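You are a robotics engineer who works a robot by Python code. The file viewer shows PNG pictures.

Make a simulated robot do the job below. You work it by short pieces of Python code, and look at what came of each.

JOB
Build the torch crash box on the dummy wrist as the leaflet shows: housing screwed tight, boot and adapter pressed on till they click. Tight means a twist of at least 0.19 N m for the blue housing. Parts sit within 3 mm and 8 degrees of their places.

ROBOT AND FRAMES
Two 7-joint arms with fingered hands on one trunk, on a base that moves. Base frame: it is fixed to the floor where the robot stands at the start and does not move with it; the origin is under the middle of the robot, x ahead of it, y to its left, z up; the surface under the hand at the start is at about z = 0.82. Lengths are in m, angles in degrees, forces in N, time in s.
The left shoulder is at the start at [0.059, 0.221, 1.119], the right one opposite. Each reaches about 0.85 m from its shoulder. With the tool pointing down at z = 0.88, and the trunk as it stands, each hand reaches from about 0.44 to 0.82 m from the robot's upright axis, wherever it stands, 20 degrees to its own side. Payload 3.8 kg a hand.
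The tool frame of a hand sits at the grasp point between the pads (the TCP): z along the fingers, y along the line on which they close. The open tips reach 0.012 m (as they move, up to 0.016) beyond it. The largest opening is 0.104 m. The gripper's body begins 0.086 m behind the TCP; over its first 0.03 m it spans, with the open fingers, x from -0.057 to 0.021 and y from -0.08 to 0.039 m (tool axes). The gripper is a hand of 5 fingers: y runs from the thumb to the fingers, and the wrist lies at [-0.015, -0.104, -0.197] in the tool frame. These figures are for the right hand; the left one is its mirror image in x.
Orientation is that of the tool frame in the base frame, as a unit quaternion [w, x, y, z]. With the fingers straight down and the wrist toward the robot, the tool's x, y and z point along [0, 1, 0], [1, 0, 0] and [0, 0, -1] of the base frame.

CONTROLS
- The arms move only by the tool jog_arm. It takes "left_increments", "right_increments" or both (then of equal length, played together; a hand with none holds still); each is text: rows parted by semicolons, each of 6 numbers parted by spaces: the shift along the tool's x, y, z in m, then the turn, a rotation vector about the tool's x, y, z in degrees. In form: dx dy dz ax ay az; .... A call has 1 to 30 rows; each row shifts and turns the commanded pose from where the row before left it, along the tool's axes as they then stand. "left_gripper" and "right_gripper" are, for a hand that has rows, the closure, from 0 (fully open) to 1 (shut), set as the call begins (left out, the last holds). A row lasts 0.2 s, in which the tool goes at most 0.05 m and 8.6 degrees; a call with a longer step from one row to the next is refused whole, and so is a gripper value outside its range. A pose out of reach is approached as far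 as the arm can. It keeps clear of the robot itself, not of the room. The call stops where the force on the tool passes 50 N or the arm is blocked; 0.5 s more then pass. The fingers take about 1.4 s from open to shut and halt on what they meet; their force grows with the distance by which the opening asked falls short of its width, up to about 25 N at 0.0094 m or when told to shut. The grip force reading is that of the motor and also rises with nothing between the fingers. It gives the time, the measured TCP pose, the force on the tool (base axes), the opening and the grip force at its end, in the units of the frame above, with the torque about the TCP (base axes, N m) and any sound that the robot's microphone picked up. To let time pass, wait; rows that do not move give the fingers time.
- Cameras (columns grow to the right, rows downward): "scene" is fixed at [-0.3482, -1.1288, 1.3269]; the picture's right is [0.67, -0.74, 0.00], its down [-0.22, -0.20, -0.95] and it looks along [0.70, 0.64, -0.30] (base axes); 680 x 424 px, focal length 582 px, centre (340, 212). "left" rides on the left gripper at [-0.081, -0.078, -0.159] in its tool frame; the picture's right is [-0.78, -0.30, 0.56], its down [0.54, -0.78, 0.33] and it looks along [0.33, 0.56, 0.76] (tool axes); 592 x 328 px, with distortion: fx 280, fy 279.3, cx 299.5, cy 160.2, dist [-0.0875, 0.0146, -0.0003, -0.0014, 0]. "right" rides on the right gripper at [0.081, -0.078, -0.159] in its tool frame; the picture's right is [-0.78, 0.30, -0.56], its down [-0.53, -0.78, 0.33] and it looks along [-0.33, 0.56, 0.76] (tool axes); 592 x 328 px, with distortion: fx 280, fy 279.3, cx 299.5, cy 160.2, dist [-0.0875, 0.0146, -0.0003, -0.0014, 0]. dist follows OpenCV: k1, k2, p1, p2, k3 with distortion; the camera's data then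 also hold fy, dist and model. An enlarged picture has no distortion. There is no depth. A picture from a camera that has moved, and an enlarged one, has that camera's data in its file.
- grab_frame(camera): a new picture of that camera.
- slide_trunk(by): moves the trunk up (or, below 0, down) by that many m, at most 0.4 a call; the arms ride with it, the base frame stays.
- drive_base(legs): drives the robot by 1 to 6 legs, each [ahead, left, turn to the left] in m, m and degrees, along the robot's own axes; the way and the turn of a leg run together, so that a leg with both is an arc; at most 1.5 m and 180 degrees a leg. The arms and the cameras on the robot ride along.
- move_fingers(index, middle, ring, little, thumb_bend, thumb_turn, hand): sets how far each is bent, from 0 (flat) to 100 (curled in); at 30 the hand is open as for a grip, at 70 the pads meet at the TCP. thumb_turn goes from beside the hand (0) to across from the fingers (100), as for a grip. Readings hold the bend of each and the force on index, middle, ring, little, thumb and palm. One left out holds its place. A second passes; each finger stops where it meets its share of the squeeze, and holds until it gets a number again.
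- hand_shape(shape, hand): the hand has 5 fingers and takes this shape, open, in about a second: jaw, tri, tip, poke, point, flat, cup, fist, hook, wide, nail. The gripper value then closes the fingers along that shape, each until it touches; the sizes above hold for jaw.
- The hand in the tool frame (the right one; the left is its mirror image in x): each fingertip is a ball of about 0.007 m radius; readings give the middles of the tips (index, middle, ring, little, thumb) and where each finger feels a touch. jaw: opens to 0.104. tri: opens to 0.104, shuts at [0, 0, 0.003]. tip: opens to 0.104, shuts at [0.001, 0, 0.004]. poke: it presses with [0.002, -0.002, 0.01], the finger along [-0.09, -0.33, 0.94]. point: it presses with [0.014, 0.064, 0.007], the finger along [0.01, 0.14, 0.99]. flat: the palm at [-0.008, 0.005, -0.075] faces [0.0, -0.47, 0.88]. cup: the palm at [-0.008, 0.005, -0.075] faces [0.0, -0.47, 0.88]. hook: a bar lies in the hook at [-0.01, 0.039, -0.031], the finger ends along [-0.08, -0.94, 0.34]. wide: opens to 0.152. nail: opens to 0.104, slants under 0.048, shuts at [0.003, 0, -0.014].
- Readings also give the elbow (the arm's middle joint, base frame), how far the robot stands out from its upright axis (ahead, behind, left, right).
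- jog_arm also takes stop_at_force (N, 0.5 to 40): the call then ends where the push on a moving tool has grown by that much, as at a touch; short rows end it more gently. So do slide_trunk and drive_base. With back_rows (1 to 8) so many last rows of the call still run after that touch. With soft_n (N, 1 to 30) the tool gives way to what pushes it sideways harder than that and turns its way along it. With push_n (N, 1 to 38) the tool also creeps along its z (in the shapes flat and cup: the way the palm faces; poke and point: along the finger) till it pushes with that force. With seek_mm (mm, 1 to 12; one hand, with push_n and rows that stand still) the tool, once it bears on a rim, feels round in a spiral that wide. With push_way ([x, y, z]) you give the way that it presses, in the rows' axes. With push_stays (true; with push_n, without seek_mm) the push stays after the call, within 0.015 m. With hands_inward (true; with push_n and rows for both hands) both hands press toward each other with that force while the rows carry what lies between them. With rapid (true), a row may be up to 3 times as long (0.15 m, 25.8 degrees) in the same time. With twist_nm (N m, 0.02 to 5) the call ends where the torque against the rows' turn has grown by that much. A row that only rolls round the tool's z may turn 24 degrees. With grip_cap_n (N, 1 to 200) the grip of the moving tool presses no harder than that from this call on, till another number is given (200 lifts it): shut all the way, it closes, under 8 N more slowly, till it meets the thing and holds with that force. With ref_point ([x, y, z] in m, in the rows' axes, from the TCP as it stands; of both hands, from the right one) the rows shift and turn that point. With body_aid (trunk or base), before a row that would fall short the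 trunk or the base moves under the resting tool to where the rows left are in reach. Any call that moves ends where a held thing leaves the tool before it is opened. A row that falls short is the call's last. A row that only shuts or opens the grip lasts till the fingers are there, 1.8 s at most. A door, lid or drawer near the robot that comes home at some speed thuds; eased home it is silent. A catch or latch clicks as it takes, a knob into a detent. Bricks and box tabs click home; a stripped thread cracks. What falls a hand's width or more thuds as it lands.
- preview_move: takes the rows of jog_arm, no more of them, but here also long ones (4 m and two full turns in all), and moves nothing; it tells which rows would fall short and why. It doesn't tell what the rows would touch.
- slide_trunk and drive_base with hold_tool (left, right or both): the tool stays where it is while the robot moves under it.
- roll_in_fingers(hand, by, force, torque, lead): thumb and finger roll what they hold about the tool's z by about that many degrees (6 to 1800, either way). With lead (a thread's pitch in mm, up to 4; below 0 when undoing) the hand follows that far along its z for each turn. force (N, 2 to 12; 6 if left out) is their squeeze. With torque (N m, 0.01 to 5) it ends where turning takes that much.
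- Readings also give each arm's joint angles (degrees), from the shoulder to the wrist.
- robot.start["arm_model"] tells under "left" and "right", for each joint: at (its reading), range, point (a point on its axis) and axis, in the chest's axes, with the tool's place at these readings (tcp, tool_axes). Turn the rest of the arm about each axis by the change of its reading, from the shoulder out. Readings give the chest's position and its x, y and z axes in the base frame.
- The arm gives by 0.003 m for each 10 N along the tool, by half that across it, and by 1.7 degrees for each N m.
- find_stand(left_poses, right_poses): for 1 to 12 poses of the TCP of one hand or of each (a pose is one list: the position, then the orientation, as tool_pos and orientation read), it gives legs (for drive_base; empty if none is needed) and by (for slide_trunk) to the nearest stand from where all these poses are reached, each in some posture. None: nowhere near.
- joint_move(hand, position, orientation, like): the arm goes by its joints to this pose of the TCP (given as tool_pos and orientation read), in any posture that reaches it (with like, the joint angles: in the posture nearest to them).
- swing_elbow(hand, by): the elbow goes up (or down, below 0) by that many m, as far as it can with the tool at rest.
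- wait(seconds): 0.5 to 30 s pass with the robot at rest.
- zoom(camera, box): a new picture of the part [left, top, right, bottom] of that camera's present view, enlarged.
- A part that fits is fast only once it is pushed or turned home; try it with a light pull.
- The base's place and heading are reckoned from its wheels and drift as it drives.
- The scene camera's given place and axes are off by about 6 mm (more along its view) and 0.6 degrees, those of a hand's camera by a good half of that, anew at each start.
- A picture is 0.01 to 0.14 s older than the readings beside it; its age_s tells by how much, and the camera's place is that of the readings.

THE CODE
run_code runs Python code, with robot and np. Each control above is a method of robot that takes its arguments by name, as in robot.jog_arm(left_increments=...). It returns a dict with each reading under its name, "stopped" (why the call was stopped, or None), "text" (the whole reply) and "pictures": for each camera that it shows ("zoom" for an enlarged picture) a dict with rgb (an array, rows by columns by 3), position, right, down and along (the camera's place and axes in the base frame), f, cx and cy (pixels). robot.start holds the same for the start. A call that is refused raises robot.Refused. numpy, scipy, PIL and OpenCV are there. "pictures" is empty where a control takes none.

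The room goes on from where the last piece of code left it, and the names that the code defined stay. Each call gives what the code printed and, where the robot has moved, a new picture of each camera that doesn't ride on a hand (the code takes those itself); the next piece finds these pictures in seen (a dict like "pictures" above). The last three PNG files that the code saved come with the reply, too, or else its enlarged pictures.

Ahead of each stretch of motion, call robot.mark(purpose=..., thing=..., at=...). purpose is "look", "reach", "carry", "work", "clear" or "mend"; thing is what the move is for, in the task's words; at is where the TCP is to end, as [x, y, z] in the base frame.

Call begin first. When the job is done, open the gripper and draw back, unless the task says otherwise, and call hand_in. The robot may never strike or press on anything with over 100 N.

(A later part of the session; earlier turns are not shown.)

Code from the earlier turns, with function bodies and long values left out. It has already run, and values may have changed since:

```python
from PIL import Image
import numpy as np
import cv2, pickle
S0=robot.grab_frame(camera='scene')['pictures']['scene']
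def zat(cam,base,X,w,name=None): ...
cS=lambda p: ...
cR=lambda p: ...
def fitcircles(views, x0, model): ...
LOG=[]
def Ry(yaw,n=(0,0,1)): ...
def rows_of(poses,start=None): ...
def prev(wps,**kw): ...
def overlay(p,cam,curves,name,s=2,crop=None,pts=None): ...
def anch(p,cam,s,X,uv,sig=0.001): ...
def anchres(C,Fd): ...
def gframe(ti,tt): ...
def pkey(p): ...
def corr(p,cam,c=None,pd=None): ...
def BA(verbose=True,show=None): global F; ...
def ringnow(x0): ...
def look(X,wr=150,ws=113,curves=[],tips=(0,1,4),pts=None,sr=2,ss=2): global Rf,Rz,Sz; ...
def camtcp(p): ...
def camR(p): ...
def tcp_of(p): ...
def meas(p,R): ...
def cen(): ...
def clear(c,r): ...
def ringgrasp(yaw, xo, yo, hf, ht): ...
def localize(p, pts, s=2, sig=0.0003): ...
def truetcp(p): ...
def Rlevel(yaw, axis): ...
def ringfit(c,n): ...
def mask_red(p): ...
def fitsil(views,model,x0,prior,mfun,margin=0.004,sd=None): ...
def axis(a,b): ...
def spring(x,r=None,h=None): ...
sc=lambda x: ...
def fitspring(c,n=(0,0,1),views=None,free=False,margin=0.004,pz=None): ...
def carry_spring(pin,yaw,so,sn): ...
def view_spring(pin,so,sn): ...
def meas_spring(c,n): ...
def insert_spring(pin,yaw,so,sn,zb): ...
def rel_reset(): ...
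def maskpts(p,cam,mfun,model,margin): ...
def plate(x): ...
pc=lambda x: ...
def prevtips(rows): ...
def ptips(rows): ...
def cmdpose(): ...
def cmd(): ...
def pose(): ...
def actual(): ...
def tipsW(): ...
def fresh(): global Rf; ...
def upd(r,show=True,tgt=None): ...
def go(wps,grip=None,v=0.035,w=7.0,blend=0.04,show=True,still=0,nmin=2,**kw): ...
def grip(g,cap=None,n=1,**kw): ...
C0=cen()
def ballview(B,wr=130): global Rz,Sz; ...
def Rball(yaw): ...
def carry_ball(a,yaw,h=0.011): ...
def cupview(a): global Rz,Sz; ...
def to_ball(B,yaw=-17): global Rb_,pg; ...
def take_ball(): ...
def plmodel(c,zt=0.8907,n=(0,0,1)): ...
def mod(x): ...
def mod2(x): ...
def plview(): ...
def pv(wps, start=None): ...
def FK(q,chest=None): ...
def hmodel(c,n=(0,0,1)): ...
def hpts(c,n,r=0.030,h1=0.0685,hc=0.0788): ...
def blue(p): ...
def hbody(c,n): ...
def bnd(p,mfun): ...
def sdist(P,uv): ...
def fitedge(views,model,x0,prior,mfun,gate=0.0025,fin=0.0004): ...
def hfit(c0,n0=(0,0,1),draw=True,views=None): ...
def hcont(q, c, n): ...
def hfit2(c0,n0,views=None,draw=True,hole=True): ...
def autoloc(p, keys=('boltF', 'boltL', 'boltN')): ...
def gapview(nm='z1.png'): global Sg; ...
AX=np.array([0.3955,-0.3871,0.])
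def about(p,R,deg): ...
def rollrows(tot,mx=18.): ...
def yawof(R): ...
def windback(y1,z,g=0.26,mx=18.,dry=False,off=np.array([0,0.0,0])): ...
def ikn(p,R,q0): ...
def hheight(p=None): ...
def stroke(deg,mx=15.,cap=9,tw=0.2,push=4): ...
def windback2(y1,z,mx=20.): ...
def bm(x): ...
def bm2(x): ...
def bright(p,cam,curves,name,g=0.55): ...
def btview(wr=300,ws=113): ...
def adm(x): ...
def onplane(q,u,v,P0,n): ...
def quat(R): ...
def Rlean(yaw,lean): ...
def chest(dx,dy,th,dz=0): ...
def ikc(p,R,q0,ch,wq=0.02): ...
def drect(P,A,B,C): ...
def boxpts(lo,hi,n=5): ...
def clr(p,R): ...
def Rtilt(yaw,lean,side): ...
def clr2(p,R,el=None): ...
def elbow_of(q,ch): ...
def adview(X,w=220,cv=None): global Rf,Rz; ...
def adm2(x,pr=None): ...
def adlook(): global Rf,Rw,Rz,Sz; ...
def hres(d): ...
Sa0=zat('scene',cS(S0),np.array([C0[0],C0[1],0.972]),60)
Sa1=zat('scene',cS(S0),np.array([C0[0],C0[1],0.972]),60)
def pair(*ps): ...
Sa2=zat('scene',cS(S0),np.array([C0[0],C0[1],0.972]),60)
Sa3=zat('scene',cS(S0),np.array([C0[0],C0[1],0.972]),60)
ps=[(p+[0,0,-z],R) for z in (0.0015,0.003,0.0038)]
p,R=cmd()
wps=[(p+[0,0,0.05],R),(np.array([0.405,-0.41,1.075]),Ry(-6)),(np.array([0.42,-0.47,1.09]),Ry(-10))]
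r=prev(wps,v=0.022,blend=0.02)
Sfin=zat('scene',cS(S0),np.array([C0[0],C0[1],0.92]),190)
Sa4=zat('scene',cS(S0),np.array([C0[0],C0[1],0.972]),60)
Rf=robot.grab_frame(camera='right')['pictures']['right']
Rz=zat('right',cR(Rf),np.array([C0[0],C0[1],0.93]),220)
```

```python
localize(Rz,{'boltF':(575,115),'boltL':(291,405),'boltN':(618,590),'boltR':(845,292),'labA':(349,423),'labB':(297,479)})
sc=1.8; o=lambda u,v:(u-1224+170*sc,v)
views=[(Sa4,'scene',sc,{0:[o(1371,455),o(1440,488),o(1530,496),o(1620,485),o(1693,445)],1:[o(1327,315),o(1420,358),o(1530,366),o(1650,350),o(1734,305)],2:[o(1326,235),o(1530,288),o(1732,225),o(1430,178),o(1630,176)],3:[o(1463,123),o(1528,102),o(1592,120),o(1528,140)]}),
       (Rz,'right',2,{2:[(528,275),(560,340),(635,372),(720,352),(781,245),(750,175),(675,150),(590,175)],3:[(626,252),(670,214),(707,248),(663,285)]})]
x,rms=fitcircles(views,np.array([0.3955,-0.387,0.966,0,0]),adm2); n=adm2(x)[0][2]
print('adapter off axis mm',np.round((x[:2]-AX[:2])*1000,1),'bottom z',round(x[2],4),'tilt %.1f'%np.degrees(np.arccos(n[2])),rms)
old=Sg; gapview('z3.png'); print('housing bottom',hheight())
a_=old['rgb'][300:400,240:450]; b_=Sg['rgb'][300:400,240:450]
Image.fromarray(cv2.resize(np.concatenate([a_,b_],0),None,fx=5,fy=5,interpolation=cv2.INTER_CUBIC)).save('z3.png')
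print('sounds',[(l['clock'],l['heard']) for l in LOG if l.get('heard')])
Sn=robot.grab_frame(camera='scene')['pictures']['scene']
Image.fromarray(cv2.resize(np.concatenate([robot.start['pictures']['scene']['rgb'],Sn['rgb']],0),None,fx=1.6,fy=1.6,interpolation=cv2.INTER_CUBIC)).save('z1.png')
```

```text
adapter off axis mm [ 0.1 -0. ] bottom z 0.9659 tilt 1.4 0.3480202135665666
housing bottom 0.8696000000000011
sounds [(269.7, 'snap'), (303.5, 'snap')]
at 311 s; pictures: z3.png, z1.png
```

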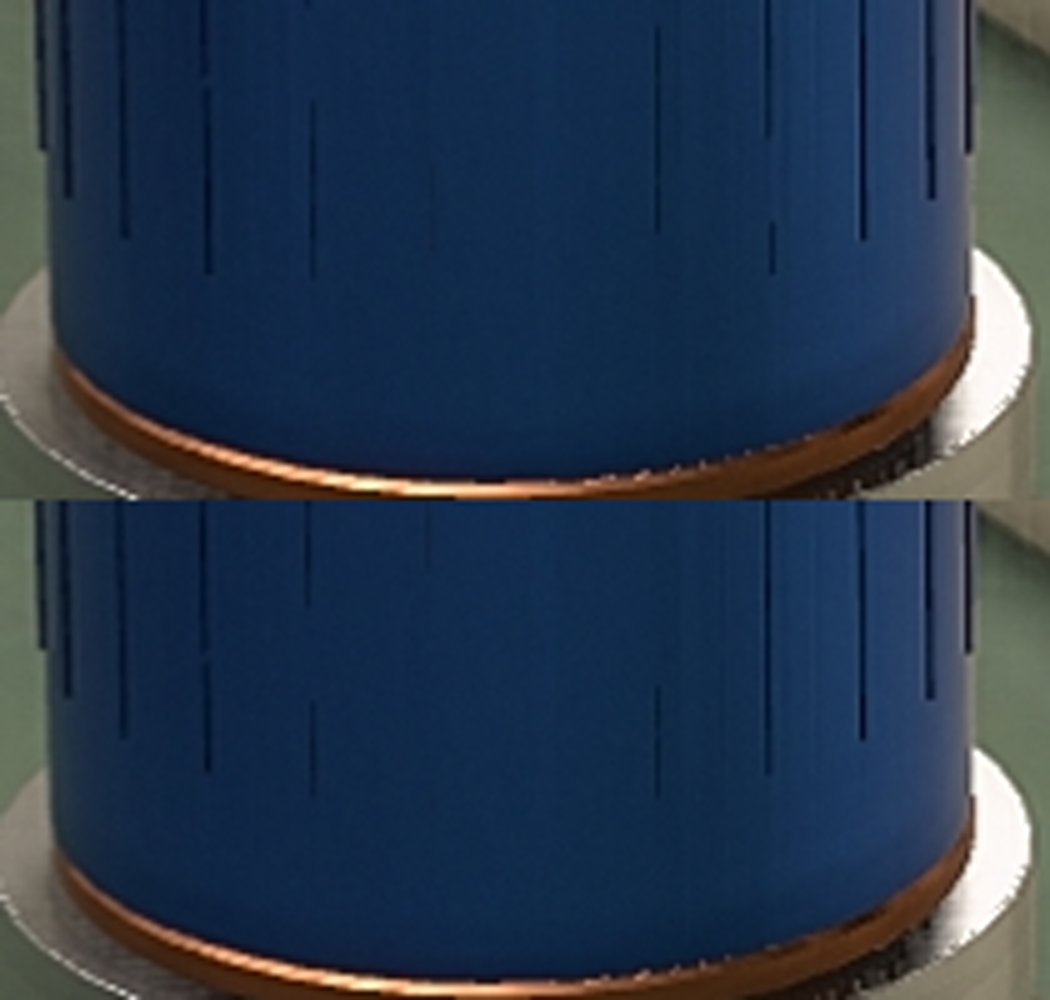

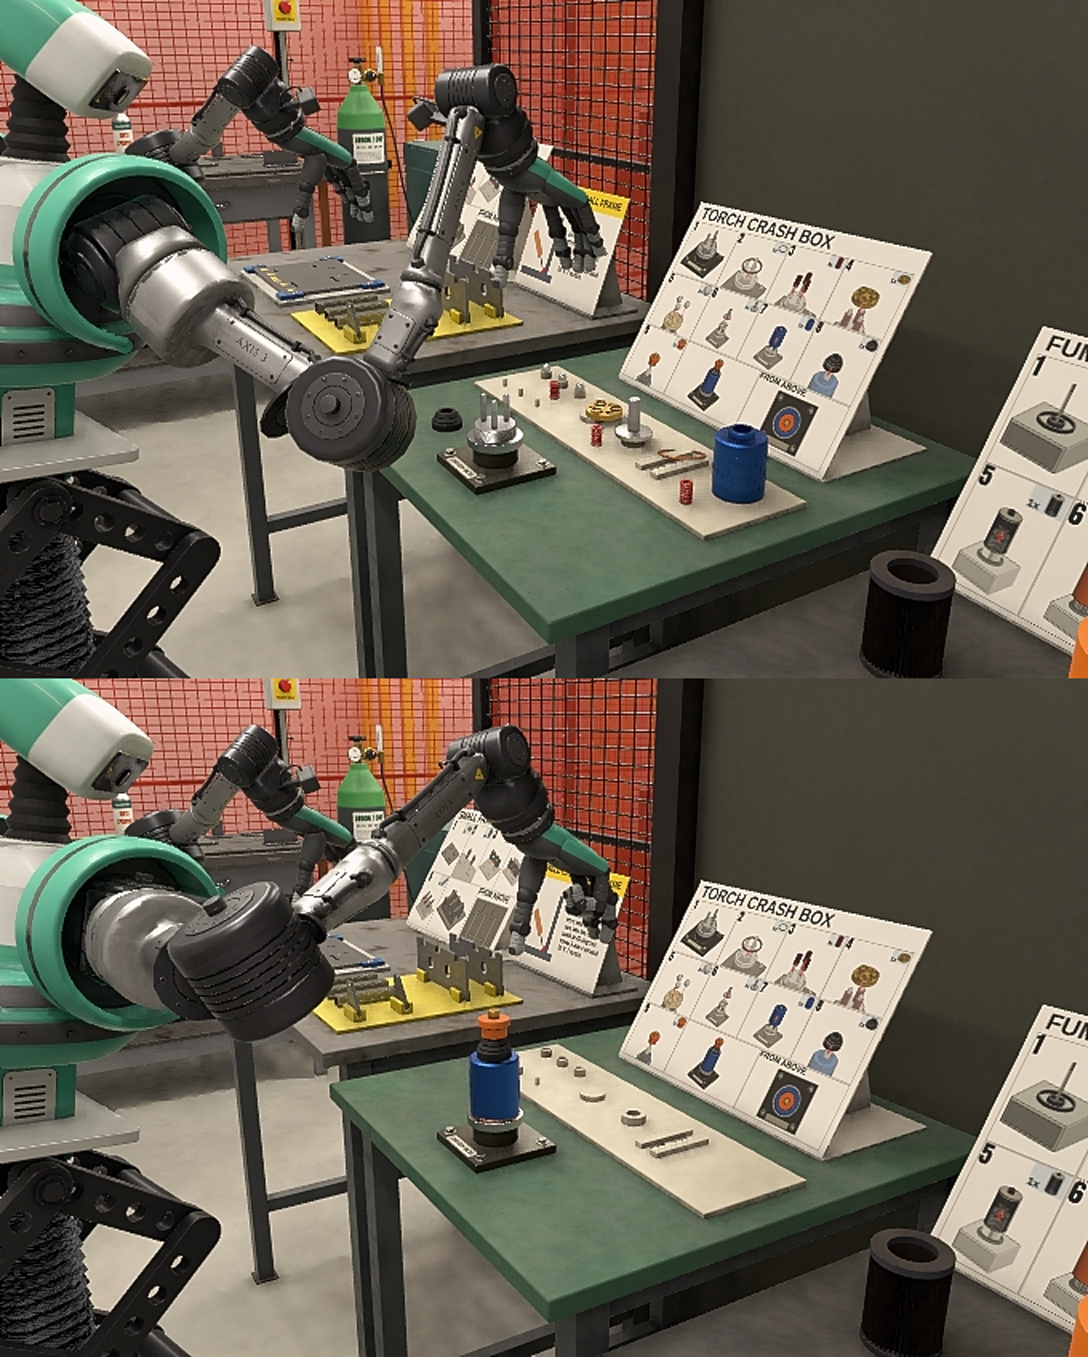

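Request:
hand_in()

```text
Handed in.
```

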